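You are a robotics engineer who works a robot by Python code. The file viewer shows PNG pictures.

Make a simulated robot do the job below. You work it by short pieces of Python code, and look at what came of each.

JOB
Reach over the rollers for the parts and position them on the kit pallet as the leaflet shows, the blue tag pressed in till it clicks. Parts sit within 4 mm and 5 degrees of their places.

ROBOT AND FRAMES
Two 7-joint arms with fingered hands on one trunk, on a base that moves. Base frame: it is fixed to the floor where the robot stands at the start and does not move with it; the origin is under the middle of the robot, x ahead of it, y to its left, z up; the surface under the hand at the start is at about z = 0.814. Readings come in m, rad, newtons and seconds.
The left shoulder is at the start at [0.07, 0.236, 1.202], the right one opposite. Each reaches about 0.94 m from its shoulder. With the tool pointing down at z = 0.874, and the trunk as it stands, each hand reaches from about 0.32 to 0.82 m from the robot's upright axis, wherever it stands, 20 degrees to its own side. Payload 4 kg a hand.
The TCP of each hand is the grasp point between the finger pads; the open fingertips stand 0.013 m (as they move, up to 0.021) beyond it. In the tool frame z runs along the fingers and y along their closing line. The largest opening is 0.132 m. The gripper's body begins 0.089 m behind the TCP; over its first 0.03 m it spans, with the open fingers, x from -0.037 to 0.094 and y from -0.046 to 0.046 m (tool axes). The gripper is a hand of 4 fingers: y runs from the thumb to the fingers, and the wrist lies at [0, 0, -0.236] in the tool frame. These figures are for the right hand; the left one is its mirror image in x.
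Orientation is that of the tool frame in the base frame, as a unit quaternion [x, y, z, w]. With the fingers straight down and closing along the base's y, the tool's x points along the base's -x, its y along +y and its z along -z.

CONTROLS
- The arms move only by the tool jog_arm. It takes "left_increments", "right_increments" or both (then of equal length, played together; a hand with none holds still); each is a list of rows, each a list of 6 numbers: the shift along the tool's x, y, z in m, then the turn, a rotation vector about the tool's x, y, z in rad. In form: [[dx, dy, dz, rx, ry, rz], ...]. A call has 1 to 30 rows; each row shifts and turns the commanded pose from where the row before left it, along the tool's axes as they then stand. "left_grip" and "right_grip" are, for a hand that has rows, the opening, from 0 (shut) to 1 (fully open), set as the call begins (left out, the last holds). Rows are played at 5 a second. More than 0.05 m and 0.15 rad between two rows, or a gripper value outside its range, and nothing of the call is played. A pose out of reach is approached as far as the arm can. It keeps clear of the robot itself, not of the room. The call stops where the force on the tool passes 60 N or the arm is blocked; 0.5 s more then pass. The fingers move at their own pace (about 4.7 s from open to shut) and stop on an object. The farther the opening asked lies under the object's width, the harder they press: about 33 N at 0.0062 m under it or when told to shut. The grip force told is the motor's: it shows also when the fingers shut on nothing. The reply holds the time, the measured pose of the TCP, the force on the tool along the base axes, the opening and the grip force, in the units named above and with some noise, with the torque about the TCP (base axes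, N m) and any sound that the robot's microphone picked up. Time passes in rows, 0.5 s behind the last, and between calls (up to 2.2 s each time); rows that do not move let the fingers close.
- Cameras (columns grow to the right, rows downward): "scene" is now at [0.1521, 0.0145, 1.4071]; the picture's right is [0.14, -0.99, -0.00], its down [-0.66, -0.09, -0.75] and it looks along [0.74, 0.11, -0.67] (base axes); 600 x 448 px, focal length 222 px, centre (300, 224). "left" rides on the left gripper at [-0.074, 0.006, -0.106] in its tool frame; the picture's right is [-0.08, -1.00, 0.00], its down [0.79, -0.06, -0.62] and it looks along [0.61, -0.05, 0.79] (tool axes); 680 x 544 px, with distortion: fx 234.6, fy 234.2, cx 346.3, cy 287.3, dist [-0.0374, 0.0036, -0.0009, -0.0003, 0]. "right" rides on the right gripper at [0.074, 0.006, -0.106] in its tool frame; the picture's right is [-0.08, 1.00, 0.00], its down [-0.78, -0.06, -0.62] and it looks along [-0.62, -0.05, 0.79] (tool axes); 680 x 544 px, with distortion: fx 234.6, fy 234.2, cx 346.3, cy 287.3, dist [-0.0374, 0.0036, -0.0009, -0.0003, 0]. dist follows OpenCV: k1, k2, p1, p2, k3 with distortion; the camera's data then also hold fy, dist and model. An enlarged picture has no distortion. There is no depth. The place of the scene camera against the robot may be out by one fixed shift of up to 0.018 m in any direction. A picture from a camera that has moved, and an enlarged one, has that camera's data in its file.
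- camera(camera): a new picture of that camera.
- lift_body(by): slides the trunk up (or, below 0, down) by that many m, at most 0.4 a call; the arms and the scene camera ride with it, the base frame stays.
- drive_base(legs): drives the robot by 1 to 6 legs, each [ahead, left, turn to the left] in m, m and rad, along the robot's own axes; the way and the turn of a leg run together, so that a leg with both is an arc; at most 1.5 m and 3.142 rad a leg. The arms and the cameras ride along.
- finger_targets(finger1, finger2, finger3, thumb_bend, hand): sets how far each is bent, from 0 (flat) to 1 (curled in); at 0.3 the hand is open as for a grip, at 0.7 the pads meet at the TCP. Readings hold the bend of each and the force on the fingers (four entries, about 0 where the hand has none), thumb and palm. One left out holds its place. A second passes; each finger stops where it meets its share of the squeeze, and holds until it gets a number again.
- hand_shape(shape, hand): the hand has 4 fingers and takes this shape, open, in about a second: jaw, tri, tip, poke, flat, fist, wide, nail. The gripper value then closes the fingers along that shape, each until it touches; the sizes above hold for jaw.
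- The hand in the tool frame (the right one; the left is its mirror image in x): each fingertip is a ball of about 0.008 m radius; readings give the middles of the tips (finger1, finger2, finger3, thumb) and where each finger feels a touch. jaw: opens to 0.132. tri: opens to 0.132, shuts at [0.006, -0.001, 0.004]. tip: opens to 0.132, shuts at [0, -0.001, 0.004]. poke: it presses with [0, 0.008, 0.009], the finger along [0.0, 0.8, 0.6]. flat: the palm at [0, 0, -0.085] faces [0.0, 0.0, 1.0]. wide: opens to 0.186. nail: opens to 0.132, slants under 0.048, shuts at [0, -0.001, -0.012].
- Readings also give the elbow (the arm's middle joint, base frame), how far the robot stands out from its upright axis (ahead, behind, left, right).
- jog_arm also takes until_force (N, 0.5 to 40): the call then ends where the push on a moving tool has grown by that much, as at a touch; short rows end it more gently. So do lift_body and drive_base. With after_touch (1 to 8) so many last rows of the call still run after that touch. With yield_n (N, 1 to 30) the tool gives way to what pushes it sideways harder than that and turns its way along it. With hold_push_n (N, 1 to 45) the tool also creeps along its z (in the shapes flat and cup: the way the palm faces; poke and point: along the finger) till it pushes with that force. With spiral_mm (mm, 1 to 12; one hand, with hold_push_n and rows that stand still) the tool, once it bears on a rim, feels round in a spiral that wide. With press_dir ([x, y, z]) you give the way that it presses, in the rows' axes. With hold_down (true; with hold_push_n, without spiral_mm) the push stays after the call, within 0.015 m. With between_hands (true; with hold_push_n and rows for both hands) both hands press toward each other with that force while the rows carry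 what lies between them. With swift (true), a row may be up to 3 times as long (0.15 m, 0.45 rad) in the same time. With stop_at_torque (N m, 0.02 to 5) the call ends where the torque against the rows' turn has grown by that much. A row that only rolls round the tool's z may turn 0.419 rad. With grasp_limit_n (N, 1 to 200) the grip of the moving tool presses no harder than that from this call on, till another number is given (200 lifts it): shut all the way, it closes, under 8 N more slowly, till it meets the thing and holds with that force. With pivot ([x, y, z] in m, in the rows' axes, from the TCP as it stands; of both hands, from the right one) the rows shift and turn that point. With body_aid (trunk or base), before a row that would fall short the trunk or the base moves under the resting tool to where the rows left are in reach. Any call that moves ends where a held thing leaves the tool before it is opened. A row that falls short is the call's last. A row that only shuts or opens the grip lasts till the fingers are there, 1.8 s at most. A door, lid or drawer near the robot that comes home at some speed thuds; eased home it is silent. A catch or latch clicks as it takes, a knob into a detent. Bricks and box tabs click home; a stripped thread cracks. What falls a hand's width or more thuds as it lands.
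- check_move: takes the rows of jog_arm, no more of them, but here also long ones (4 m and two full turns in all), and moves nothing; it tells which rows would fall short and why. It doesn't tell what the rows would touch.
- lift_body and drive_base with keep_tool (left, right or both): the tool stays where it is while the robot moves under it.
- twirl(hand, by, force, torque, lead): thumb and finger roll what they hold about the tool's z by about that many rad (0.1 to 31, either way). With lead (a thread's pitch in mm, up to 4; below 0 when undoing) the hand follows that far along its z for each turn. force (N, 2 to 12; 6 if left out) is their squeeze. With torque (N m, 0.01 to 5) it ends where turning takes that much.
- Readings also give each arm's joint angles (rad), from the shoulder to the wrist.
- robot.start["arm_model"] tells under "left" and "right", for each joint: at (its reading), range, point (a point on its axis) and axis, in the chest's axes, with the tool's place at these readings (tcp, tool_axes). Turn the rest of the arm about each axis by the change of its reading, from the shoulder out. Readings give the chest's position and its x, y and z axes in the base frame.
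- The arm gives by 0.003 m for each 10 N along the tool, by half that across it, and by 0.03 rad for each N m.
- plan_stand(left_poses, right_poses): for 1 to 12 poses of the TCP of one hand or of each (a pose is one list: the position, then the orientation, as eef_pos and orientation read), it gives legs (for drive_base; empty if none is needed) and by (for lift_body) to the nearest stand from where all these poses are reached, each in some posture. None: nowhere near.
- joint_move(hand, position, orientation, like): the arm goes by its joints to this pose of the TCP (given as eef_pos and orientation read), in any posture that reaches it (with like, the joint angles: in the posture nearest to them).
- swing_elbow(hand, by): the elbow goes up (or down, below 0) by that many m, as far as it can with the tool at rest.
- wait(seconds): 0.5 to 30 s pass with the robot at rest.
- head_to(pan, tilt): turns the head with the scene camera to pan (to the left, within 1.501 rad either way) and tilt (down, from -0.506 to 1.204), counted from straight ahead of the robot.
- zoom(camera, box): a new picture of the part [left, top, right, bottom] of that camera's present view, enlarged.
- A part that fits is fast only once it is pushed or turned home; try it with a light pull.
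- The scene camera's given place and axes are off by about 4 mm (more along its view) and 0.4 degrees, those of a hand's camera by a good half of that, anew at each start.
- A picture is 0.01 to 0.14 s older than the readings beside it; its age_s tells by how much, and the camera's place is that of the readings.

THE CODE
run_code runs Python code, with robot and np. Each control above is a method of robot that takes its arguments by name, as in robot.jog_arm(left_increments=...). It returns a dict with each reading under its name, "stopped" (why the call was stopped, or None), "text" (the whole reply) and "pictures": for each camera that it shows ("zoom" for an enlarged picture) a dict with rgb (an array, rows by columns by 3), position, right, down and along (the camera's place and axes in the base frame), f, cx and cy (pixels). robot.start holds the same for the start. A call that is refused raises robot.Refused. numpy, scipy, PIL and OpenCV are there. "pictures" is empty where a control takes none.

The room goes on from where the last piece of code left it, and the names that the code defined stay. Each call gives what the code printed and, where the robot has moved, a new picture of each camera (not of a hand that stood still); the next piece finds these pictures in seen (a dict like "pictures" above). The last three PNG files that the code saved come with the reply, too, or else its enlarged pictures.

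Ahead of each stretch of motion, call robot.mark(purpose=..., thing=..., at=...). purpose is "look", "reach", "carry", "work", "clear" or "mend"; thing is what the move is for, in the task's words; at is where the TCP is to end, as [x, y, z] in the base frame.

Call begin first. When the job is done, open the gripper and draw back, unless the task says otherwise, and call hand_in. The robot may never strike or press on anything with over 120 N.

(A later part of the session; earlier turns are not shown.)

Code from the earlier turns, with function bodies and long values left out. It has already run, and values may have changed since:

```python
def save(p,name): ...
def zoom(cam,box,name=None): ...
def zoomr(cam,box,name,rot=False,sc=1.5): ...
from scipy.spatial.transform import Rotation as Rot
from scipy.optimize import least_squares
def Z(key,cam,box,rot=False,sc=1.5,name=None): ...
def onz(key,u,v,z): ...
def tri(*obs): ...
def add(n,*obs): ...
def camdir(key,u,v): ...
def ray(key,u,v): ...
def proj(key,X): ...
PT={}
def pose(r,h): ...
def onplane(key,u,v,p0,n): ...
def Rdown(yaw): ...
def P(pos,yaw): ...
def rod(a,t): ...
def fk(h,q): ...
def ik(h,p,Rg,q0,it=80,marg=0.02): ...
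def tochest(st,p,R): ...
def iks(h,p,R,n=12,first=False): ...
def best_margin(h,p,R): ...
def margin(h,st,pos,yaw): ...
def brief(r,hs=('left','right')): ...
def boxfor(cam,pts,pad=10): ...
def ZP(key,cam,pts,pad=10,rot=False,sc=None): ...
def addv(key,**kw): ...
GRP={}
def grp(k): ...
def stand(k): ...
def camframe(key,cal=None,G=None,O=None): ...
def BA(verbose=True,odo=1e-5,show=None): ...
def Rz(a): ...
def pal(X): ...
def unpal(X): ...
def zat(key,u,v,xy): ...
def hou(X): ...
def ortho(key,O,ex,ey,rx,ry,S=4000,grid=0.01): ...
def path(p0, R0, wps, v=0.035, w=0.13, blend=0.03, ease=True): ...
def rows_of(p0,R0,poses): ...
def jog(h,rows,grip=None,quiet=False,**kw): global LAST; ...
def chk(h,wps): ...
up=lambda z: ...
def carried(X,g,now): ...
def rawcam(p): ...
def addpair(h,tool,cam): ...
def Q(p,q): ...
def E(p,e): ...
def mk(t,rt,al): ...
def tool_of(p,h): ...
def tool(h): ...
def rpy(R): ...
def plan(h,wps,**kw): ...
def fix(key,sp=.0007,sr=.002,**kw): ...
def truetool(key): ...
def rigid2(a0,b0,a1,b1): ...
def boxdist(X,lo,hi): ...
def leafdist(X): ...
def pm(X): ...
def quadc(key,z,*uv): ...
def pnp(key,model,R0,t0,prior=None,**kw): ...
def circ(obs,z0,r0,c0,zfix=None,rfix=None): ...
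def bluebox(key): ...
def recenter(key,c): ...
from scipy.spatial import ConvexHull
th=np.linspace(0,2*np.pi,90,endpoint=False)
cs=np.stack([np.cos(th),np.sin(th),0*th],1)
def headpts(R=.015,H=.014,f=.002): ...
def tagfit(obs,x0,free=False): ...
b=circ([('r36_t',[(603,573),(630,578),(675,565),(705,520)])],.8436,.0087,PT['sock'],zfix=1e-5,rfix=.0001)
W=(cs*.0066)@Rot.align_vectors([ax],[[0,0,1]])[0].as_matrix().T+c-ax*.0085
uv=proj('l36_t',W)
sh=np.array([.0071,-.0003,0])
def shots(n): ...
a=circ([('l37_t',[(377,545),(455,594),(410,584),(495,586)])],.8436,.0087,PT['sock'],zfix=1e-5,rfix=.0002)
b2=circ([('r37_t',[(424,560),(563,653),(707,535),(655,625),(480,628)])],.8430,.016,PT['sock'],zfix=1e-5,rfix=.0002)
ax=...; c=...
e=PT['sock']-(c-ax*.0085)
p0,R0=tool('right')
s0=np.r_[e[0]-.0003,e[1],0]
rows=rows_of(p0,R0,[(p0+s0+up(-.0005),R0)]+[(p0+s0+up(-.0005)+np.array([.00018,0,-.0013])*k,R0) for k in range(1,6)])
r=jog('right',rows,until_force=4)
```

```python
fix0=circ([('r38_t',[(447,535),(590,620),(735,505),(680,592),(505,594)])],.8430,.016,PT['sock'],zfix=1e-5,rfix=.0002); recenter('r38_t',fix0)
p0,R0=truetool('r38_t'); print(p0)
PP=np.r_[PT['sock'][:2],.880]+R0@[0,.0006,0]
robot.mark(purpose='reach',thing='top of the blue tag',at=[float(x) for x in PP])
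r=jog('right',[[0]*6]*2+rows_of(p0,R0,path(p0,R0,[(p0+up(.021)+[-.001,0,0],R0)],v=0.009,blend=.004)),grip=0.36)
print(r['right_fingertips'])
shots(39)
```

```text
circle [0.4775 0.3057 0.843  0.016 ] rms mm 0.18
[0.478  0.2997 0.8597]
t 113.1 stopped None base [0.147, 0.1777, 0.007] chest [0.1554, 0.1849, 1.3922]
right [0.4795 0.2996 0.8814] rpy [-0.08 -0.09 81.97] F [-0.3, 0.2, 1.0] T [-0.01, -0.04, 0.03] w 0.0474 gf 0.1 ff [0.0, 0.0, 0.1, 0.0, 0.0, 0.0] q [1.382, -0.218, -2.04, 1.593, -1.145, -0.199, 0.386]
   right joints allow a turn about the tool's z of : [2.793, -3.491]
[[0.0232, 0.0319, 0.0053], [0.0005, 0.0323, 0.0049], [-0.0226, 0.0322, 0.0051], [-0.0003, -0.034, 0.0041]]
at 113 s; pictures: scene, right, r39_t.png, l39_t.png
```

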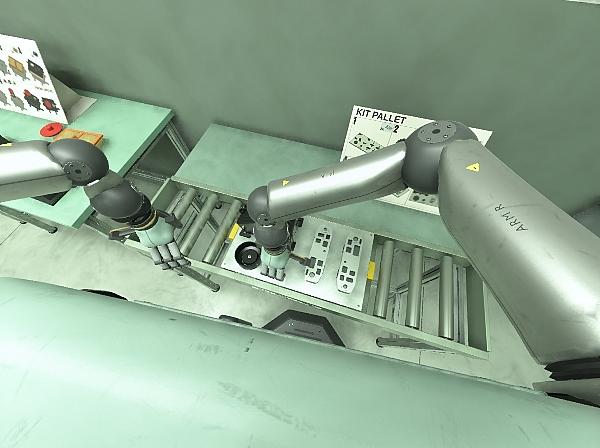

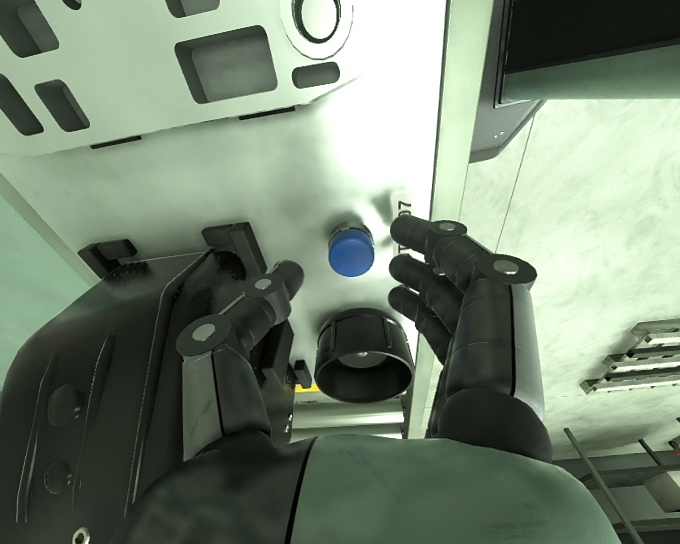

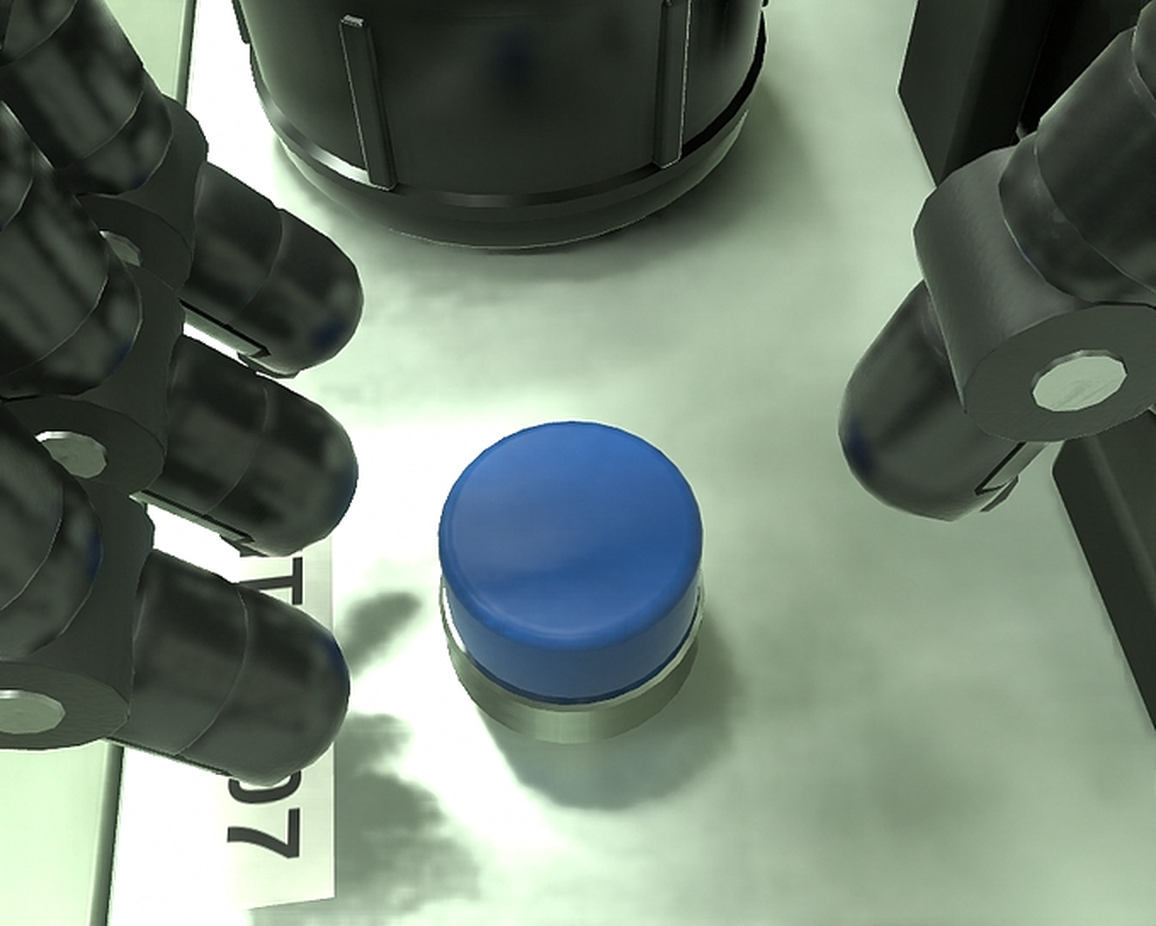

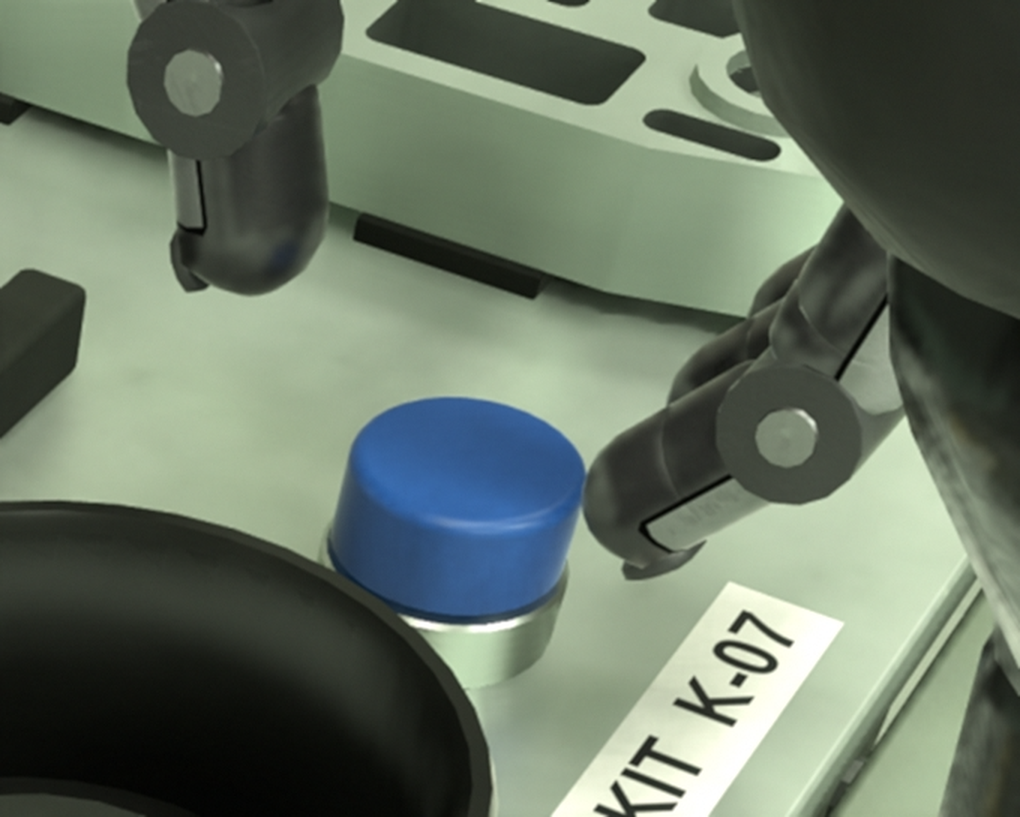

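```python
b2=circ([('r39_t',[(440,595),(572,712),(705,590),(660,680),(490,683)])],.8430,.016,PT['sock'],zfix=1e-5,rfix=.0002); recenter('r39_t',b2)
GRP['l39']=GRP['l37'].copy()
a=circ([('l39_t',[(320,550),(450,630),(553,601),(569,568)])],.8430,.016,PT['sock'],zfix=1e-5,rfix=.0002); recenter('l39_t',a)
c,ax=tagfit([('l39_t',[(332,535),(370,592),(460,616),(540,595),(450,397),(585,475),(380,412),(545,422)]),('r39_t',[(572,698),(490,671),(655,668),(572,421),(439,540),(704,540),(480,454),(665,454)])],[.477,.304,.8445])
p0,R0=truetool('r39_t'); print(p0)
PP=np.r_[PT['sock'][:2],.877]+R0@[0,.0006,0]
r=jog('right',rows_of(p0,R0,[(p0+(PP-p0)*k/7,R0) for k in range(1,8)]),grip=0.02)
print(r['right_fingertips']); assert r['right_gripper_width']<.007
robot.mark(purpose='work',thing='blue tag',at=[float(x) for x in PP+up(-.012)])
r=jog('right',[[0,0,.002,0,0,0]]*2+[[0,0,.0015,0,0,0]]*11,until_force=30)
print(r['text'])
shots(40)
```

```text
circle [0.4767 0.3049 0.843  0.016 ] rms mm 0.14
circle [0.4772 0.3033 0.843  0.016 ] rms mm 0.13
head bottom [0.4768 0.304  0.844 ] axis [ 0.0275 -0.025   0.9993] dims [0.0149 0.014 ] rms px 0.9 stem end [0.4766 0.3042 0.8355] to hole [ 0.0004 -0.0003  0.0081]
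[0.4799 0.2991 0.8822]
t 115.0 stopped None base [0.147, 0.1777, 0.007] chest [0.1554, 0.1849, 1.3922]
right [0.477  0.3039 0.8758] rpy [-0.08 -0.09 81.97] F [0.2, 0.5, -1.2] T [-0.01, 0.02, 0.01] w 0.005 gf 0.0 ff [0.1, 0.0, 0.2, 0.0, 0.0, 0.0] q [1.367, -0.234, -2.046, 1.574, -1.141, -0.204, 0.384]
   right joints allow a turn about the tool's z of : [2.793, -3.491]
[[0.0226, 0.0113, 0.0049], [-0.0009, 0.012, 0.0053], [-0.0238, 0.0122, 0.0048], [0.0005, -0.0112, 0.0041]]
t 117.8 stopped stopped in row 12 (right hand): the force on the tool changed by as much as was asked; the commanded pose now lies on the row's line, as far along as the tool got base [0.147, 0.1778, 0.009] chest [0.1551, 0.1848, 1.392]
right [0.4757 0.3056 0.8714] rpy [-0.54 -0.44 82.14] F [-0.2, 1.1, 1.9] T [0.03, -0.02, -0.02] w 0.0015 gf 0.0 ff [0.0, 2.8, 0.0, 0.0, 1.0, 0.0] q [1.358, -0.239, -2.053, 1.562, -1.136, -0.216, 0.379]
   right_touch : [None, [0.0009, 0.0065, 0.0136], None, [0.001, -0.0137, 0.015]]
   right joints allow a turn about the tool's z of : [2.793, -3.491]
   heard : snap
   stopped in row 12 (right hand) : the force on the tool changed by as much as was asked; the commanded pose now lies on the row's line, as far along as the tool got
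time: 117.8
left_eef_pos: [0.4476, 0.58, 0.9674]
left_orientation: [0.843, -0.537, 0.002, 0.0]
left_ft_force: [0.0, -0.4, 0.8]
left_wrist_torque: [0.02, -0.02, 0.04]
left_gripper_width: 0.1032
left_gripper_force: 0.0
left_shape: jaw
left_bend: [0.38, 0.38, 0.38, 0.4]
left_finger forces: [0.0, 0.0, 0.0, 0.0, 0.0, 0.0]
left_fingertips: [[-0.0225, 0.0599, 0.006], [-0.0008, 0.0617, 0.0048], [0.0231, 0.0614, 0.0055], [-0.0006, -0.062, 0.0025]]
left_joint angles: [1.684, 1.541, -2.124, 2.304, -1.229, -0.291, -0.426]
left_elbow: [0.2567, 0.7627, 1.3763]
right_eef_pos: [0.4757, 0.3056, 0.8714]
right_orientation: [-0.657, 0.754, -0.001, 0.006]
right_ft_force: [-0.2, 1.1, 1.9]
right_wrist_torque: [0.03, -0.02, -0.02]
right_gripper_width: 0.0015
right_gripper_force: 0.0
right_shape: jaw
right_bend: [0.69, 0.7, 0.69, 0.69]
right_finger forces: [0.0, 2.8, 0.0, 0.0, 1.0, 0.0]
right_fingertips: [[0.023, 0.009, 0.0044], [-0.0005, 0.0084, 0.0052], [-0.023, 0.01, 0.0055], [0.0004, -0.013, 0.005]]
right_touch: [-, [0.0009, 0.0065, 0.0136], -, [0.001, -0.0137, 0.015]]
right_joint angles: [1.358, -0.239, -2.053, 1.562, -1.136, -0.216, 0.379]
right_elbow: [0.54, 0.0567, 1.3056]
right joints allow a turn about the tool's z of: [2.793, -3.491]
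trunk travel left (down, up): [-0.871, 0.069]
robot x, y, heading: [0.147, 0.1778, 0.009]
stands out: [0.46, 0.288, 0.657, 0.302]
chest position: [0.1551, 0.1848, 1.392]
chest axes: [[1.0, 0.0061, -0.0023], [-0.0061, 1.0, -0.0023], [0.0023, 0.0023, 1.0]]
head pan, tilt: [0.201, 1.101]
heard: snap
stopped in row 12 (right hand): the force on the tool changed by as much as was asked; the commanded pose now lies on the row's line, as far along as the tool got
at 118 s; pictures: scene, right, r40_t.png, l40_t.png
```

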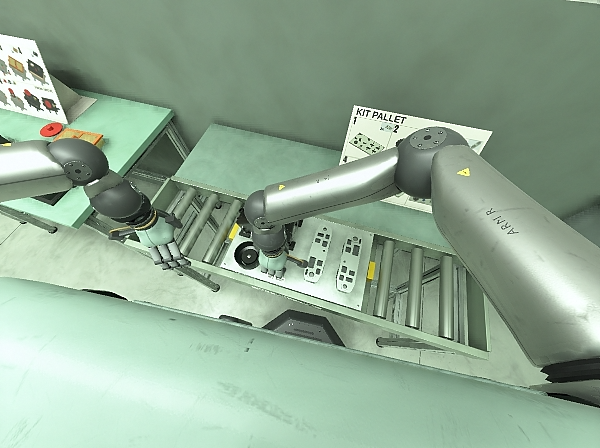

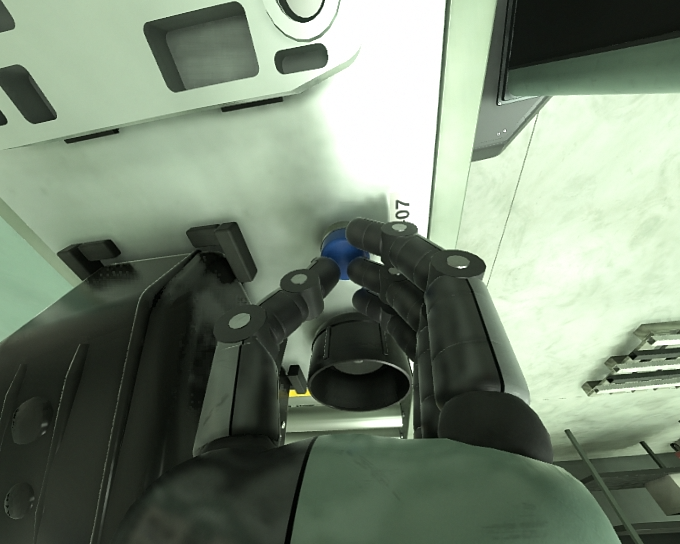

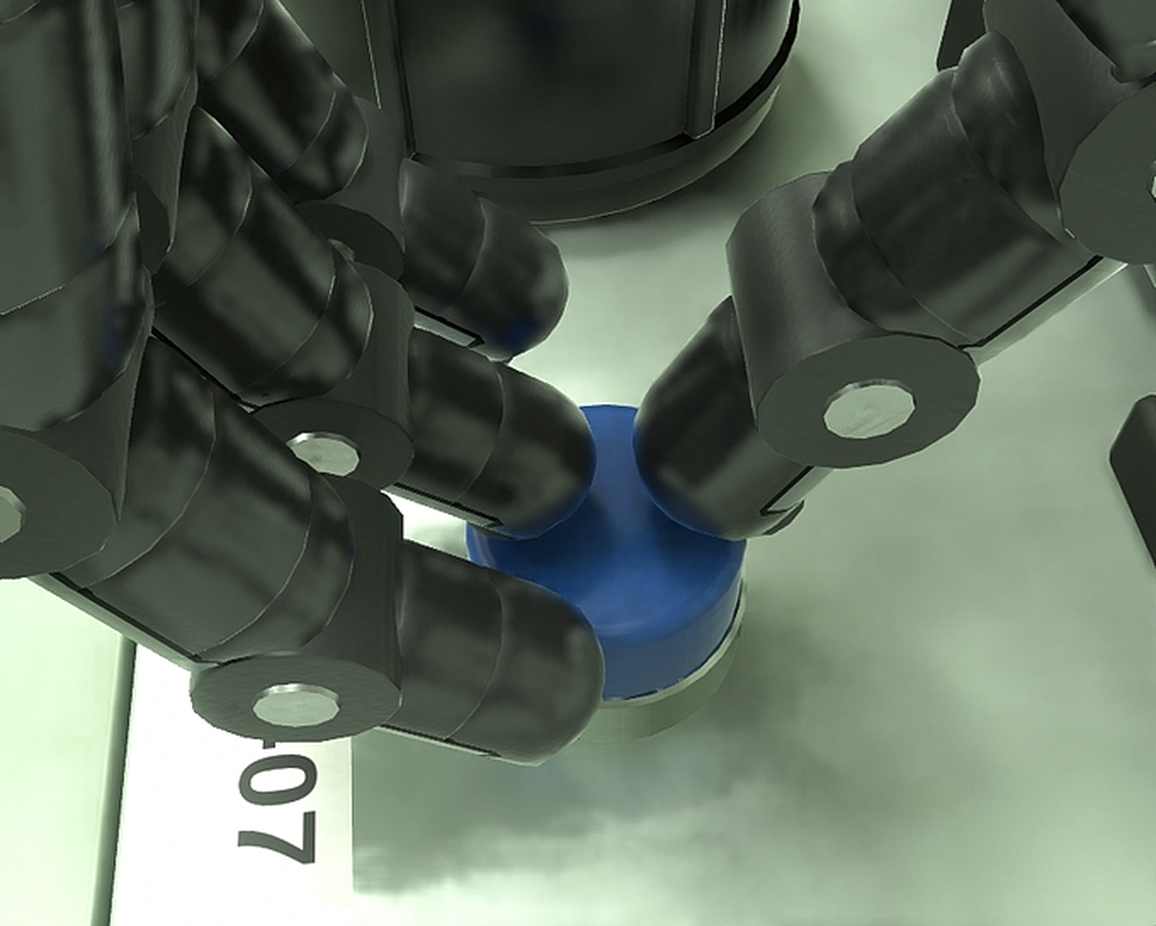

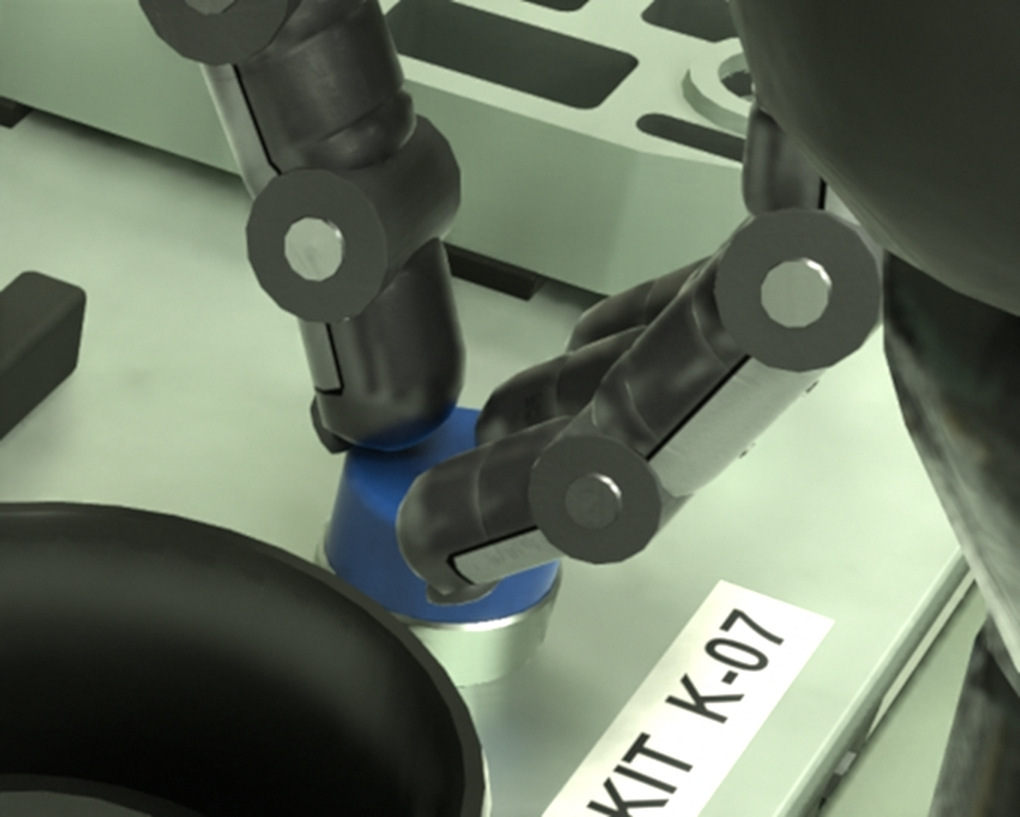

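```python
p0,R0=tool('right'); RS=Rdown(82)
GP=np.r_[PT['sock'][:2],.8572]+RS@[0.0005,.0004,0]
robot.mark(purpose='reach',thing='blue tag',at=[float(x) for x in GP])
p0=np.array([.4761,.3048,p0[2]]); R0=RS
r=jog('right',rows_of(p0,R0,[(p0+up(.004),R0),(GP+up(.02),R0)]+[(GP+up(.02),R0)]*5+[(GP+up(.016),R0),(GP+up(.009),R0),(GP+up(.003),R0),(GP,R0)]),grip=0.33)
assert r['stopped'] is None and max(map(abs,r['right_ft_force']))<3
shots(41); print(bluebox('r41_t'))
```

```text
t 120.4 stopped None base [0.147, 0.1777, 0.007] chest [0.1554, 0.1848, 1.3922]
right [0.4771 0.302  0.855 ] rpy [ 0.01 -0.16 82.13] F [-0.6, 0.4, 0.2] T [0.0, -0.02, -0.04] w 0.0422 gf 0.0 ff [0.1, 0.0, 0.1, 0.0, 0.0, 0.0] q [1.328, -0.237, -2.075, 1.527, -1.112, -0.22, 0.346]
   right joints allow a turn about the tool's z of : [2.793, -3.491]
(array([  450,   296,   292,   248, 55641], dtype=int32), array([599.2033, 418.9809]))
at 120 s; pictures: scene, right, r41_t.png, l41_t.png
```

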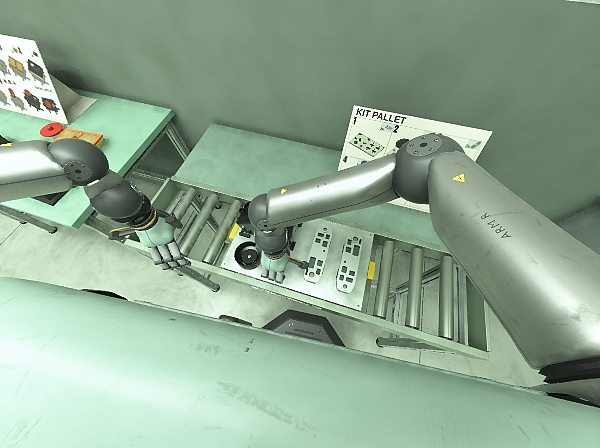

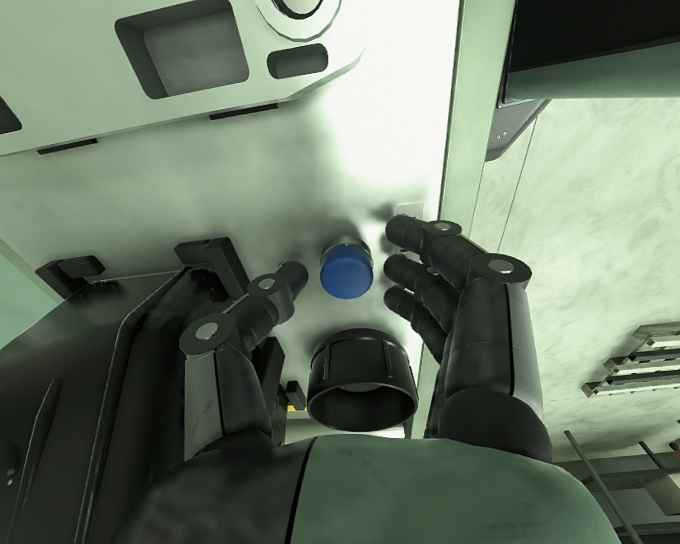

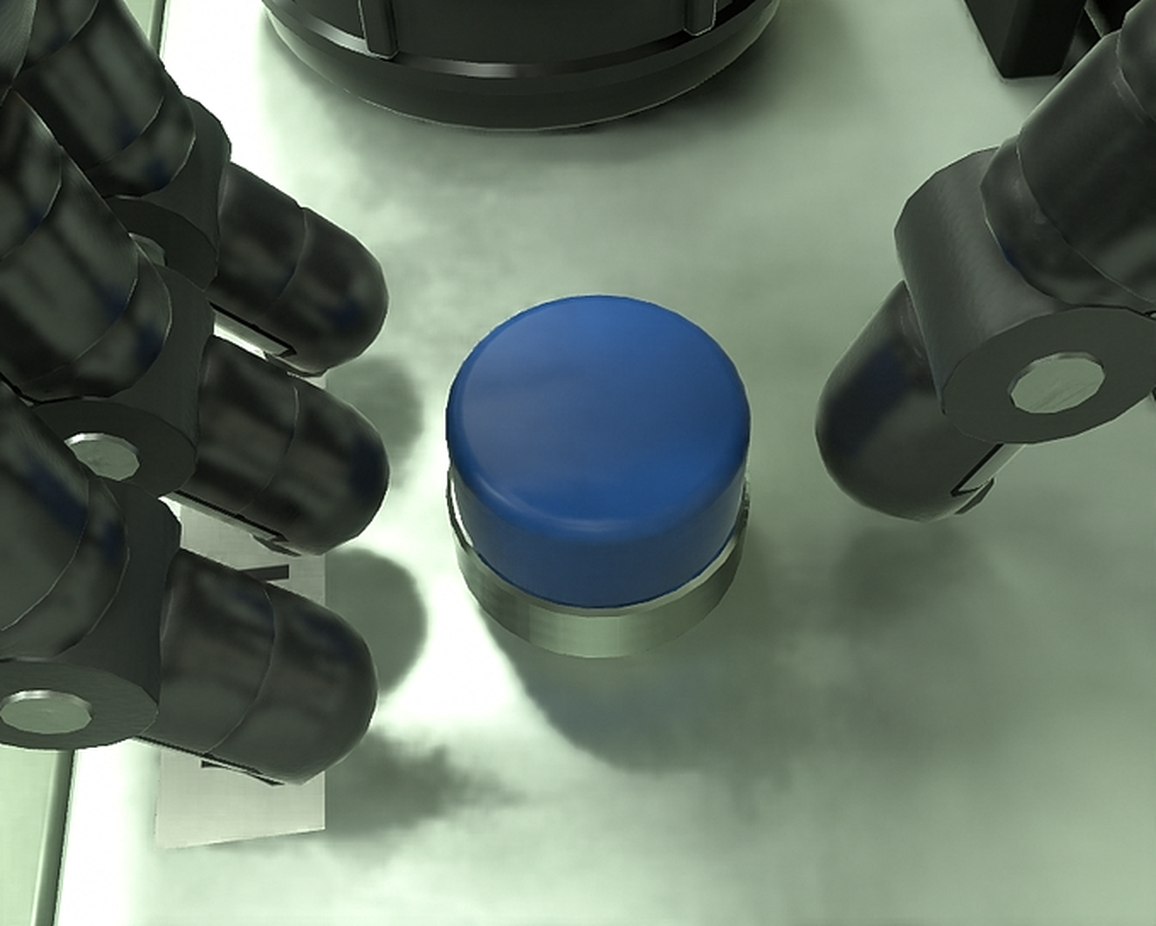

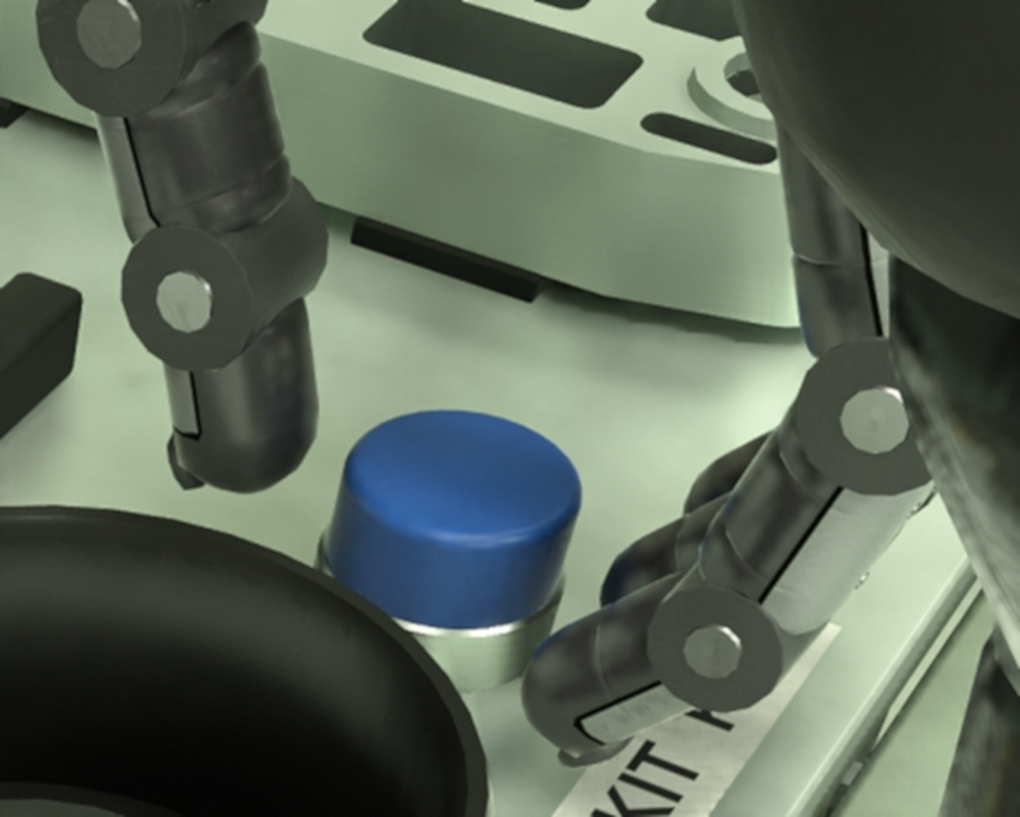

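```python
robot.mark(purpose='work',thing='blue tag',at=[float(x) for x in GP+up(.001)])
LAST=r=robot.finger_targets(finger2=0.64,thumb_bend=0.64,hand='right'); brief(r,('right',))
r=jog('right',[[0,0,-.0007,0,0,0]]*3+[[0]*6]*3)
shots(42)
```

```text
t 121.6 stopped None base [0.147, 0.1777, 0.007] chest [0.1556, 0.1847, 1.3922]
right [0.4774 0.3017 0.855 ] rpy [ 0.08  0.09 82.05] F [1.5, 0.8, -0.3] T [0.0, 0.08, 0.03] w 0.0406 gf 8.7 ff [0.1, 8.8, 0.0, 0.0, 9.4, 0.0] q [1.328, -0.236, -2.075, 1.527, -1.112, -0.218, 0.346]
   left_mean force : [0.2, -0.19, -0.06]
   right_mean force : [0.4, -0.12, 0.49]
   right_touch : [None, [-0.0013, 0.0144, 0.0073], None, [-0.0009, -0.015, 0.004]]
t 122.9 stopped None base [0.147, 0.1777, 0.007] chest [0.1559, 0.1846, 1.3922]
right [0.4779 0.302  0.858 ] rpy [-0.09  0.08 82.13] F [2.6, -1.0, -1.0] T [-0.01, -0.03, 0.0] w 0.0402 gf 9.8 ff [0.0, 8.2, 0.0, 0.0, 10.8, 0.0] q [1.332, -0.237, -2.072, 1.532, -1.119, -0.22, 0.353]
   left_mean force : [0.02, 0.41, -0.35]
   right_mean force : [2.24, -1.23, -1.03]
   right_touch : [None, [-0.0005, 0.0158, 0.0069], None, [-0.0012, -0.0135, 0.0042]]
   right joints allow a turn about the tool's z of : [2.793, -3.491]
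   heard : pop
at 123 s; pictures: scene, r42_t.png, l42_t.png
```

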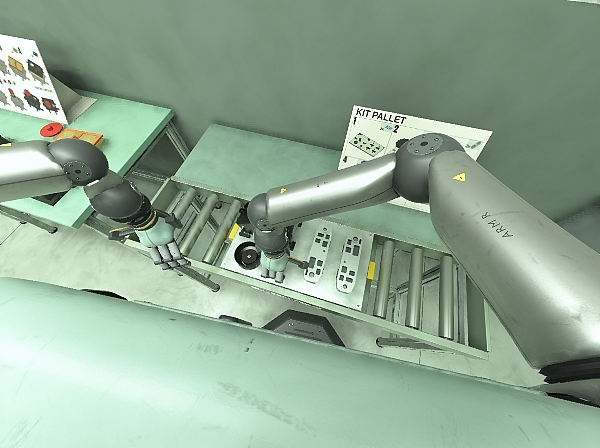

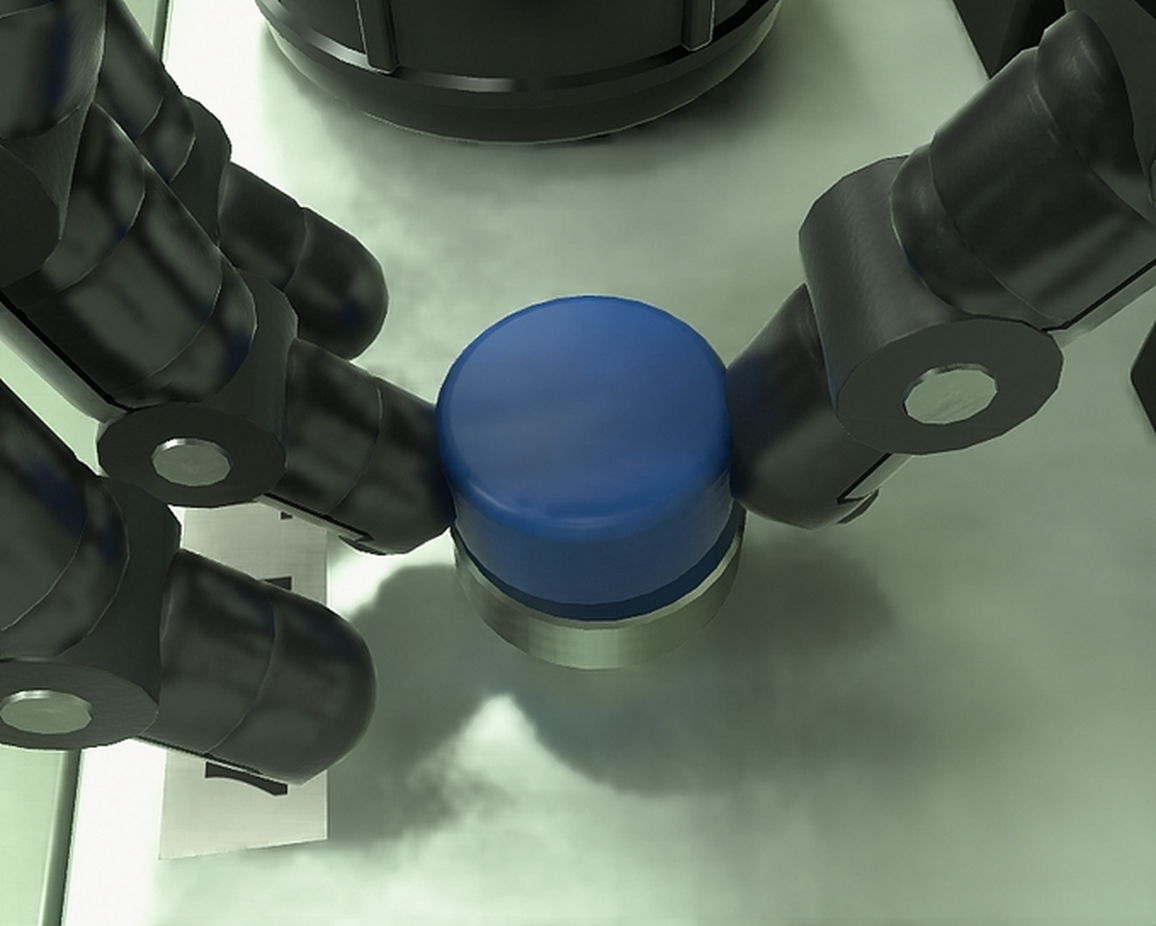

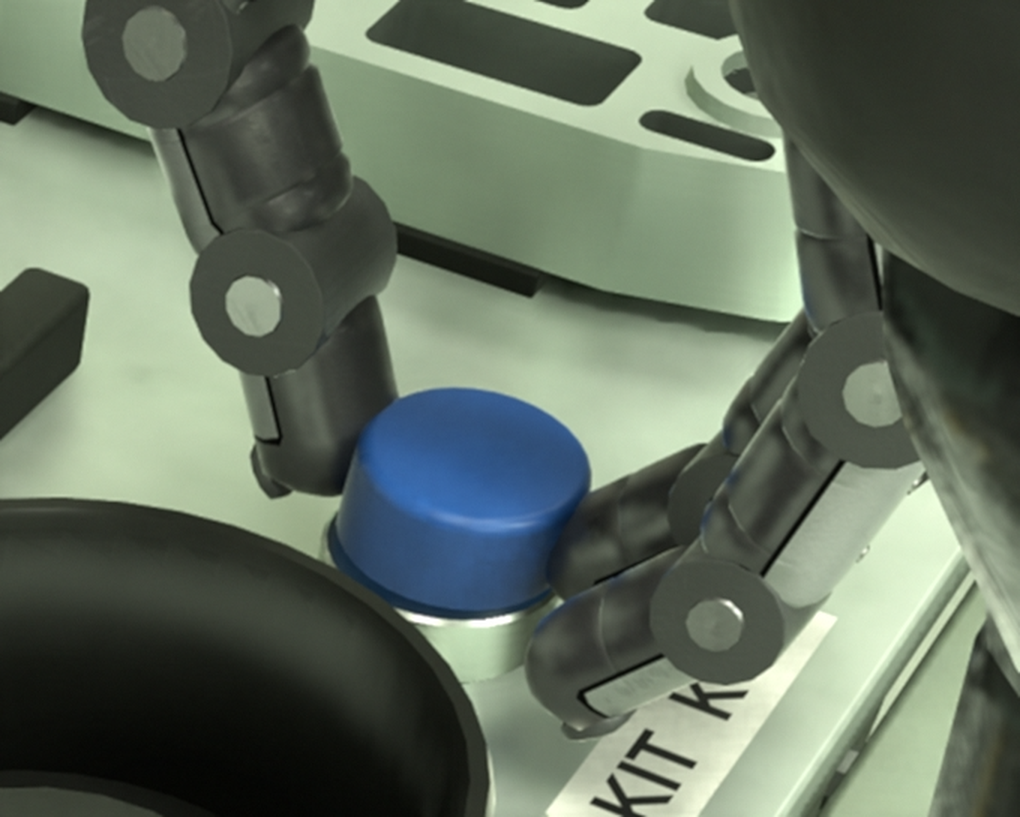

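```python
robot.mark(purpose='mend',thing='blue tag',at=[float(x) for x in GP+up(.01)])
p0,R0=tool('right'); sh=np.array([.0006,-.0002,0])
r=jog('right',rows_of(p0,R0,[(p0+sh+up(z),R0) for z in(.002,.005,.008,.0095,.0095)])); print(r['right_bend'])
shots(43)
```

```text
t 124.1 stopped None base [0.147, 0.1778, 0.009] chest [0.1554, 0.1848, 1.3922]
right [0.4791 0.3039 0.8684] rpy [ 0.09 -0.08 82.13] F [-0.4, -0.4, 0.2] T [-0.02, -0.01, -0.02] w 0.0392 gf 9.8 ff [0.0, 9.3, 0.1, 0.0, 9.3, 0.1] q [1.347, -0.23, -2.054, 1.553, -1.133, -0.213, 0.363]
   right_touch : [None, [-0.0019, 0.0171, 0.0068], None, [-0.0009, -0.0124, 0.0039]]
   right joints allow a turn about the tool's z of : [2.793, -3.491]
[0.57, 0.61, 0.57, 0.64]
at 124 s; pictures: scene, right, r43_t.png, l43_t.png
```

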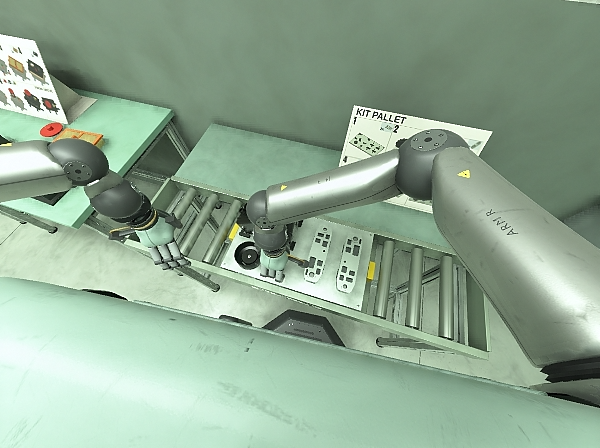

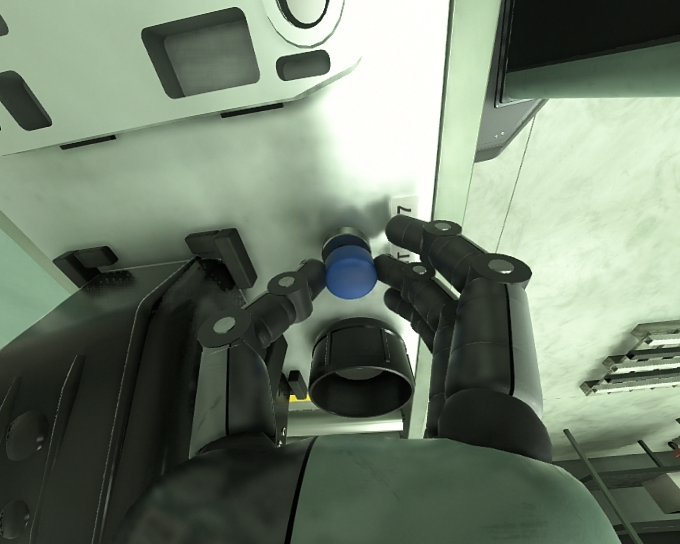

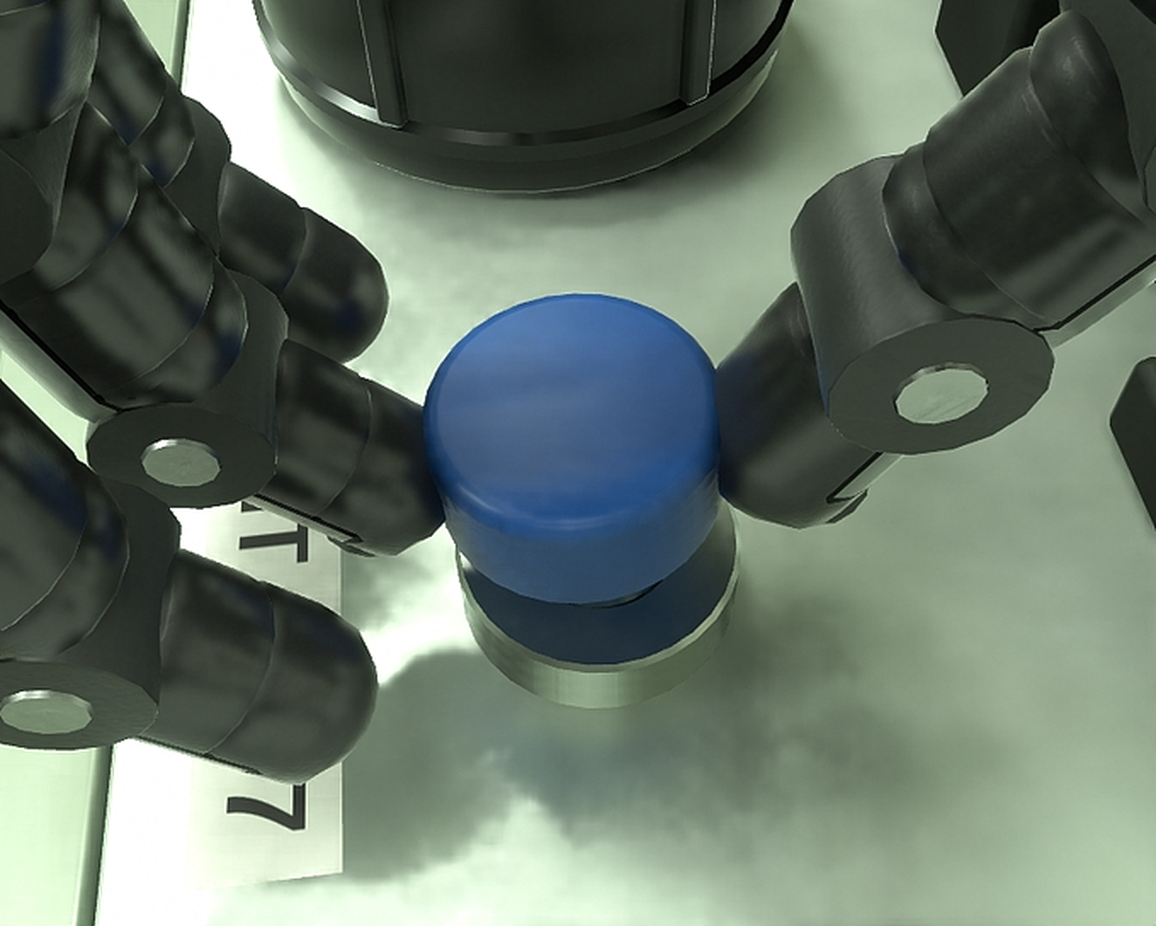

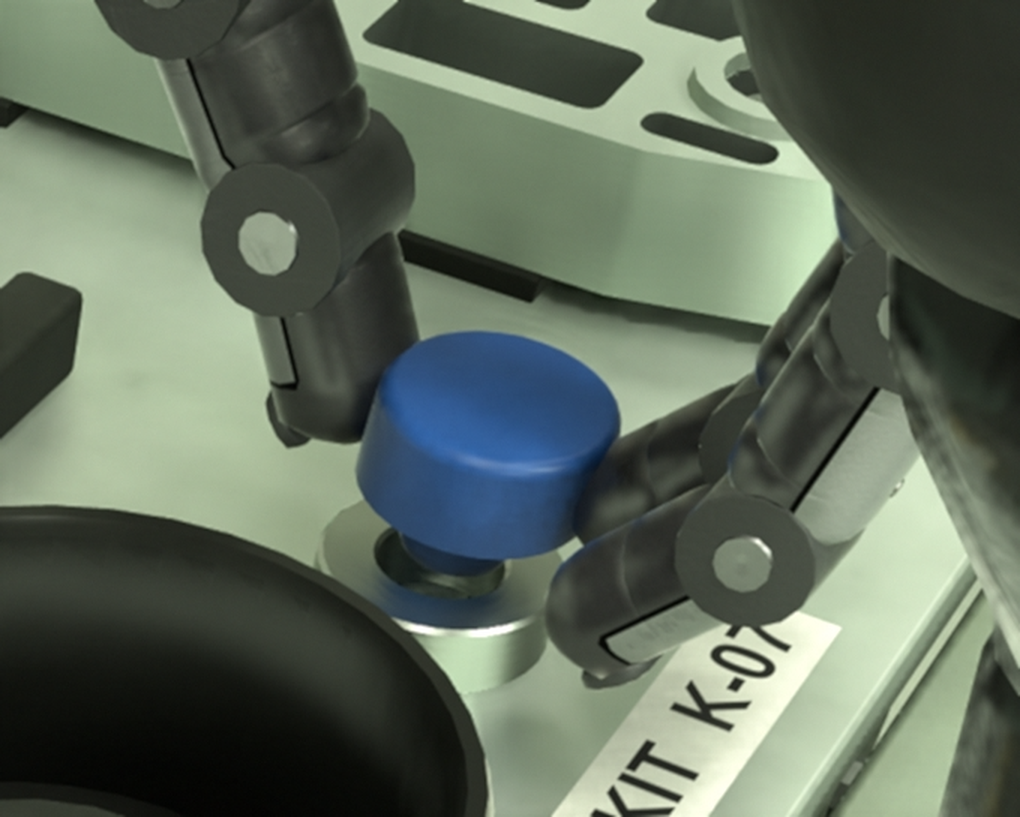

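```python
a=circ([('l43_t',[(373,550),(451,599),(406,589),(491,591),(506,570)])],.8436,.0087,PT['sock'],zfix=1e-5,rfix=.0002); recenter('l43_t',a)
b2=circ([('r43_t',[(456,555),(597,672),(739,550),(690,640),(503,636)])],.8430,.016,PT['sock'],zfix=1e-5,rfix=.0002); recenter('r43_t',b2)
c,ax=tagfit([('l43_t',[(356,470),(402,532),(495,558),(572,538),(485,331),(620,421),(415,345),(575,353)]),('r43_t',[(585,604),(480,573),(680,570),(582,293),(424,420),(470,328),(690,335)])],[.476,.304,.855])
e=PT['sock']-(c-ax*.0085); assert np.linalg.norm(e[:2])<.002
p0,R0=tool('right'); s0=np.r_[e[:2]*.8,0]; D=c[2]-.8432+.004; print(D)
robot.mark(purpose='work',thing='blue tag',at=[float(x) for x in GP])
rows=rows_of(p0,R0,[(p0+s0+up(-.0005),R0)]+[(p0+s0+up(-D*k/10),R0) for k in range(1,11)])+[[0]*6]*2
r=jog('right',rows); print(r['right_bend'])
shots(44)
```

```text
circle [0.4775 0.305  0.8436 0.0087] rms mm 0.08
circle [0.4785 0.3054 0.843  0.0159] rms mm 0.16
head bottom [0.4749 0.3044 0.8551] axis [ 0.0127 -0.0071  0.9999] dims [0.0149 0.0139] rms px 1.1 stem end [0.4748 0.3044 0.8466] to hole [ 0.0022 -0.0005 -0.003 ]
Traceback (most recent call last):
  File "code76", line 5, in <module>
    e=PT['sock']-(c-ax*.0085); assert np.linalg.norm(e[:2])<.002
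                                      ^^^^^^^^^^^^^^^^^^^^^^^^^^
AssertionError
at 124 s; pictures: none, as the robot has not moved
```

```python
p0,R0=tool('right'); s0=np.array([.0019,-.0004,0])
r=jog('right',rows_of(p0,R0,[(p0+s0*.6+up(-.001),R0),(p0+s0+up(-.002),R0),(p0+s0+up(-.002),R0)])); print(r['right_bend'])
shots(44)
```

```text
t 124.8 stopped None base [0.147, 0.1777, 0.007] chest [0.1555, 0.1848, 1.3922]
right [0.4781 0.302  0.867 ] rpy [ 0.09 -0.08 82.05] F [0.4, -0.1, -0.3] T [-0.02, 0.0, -0.01] w 0.0392 gf 9.1 ff [0.1, 9.4, 0.0, 0.0, 9.3, 0.0] q [1.346, -0.23, -2.056, 1.546, -1.129, -0.211, 0.358]
   right_touch : [None, [-0.0005, 0.0166, 0.0073], None, [-0.0019, -0.0122, 0.0042]]
   right joints allow a turn about the tool's z of : [2.793, -3.491]
[0.57, 0.61, 0.57, 0.64]
at 125 s; pictures: scene, r44_t.png, l44_t.png
```

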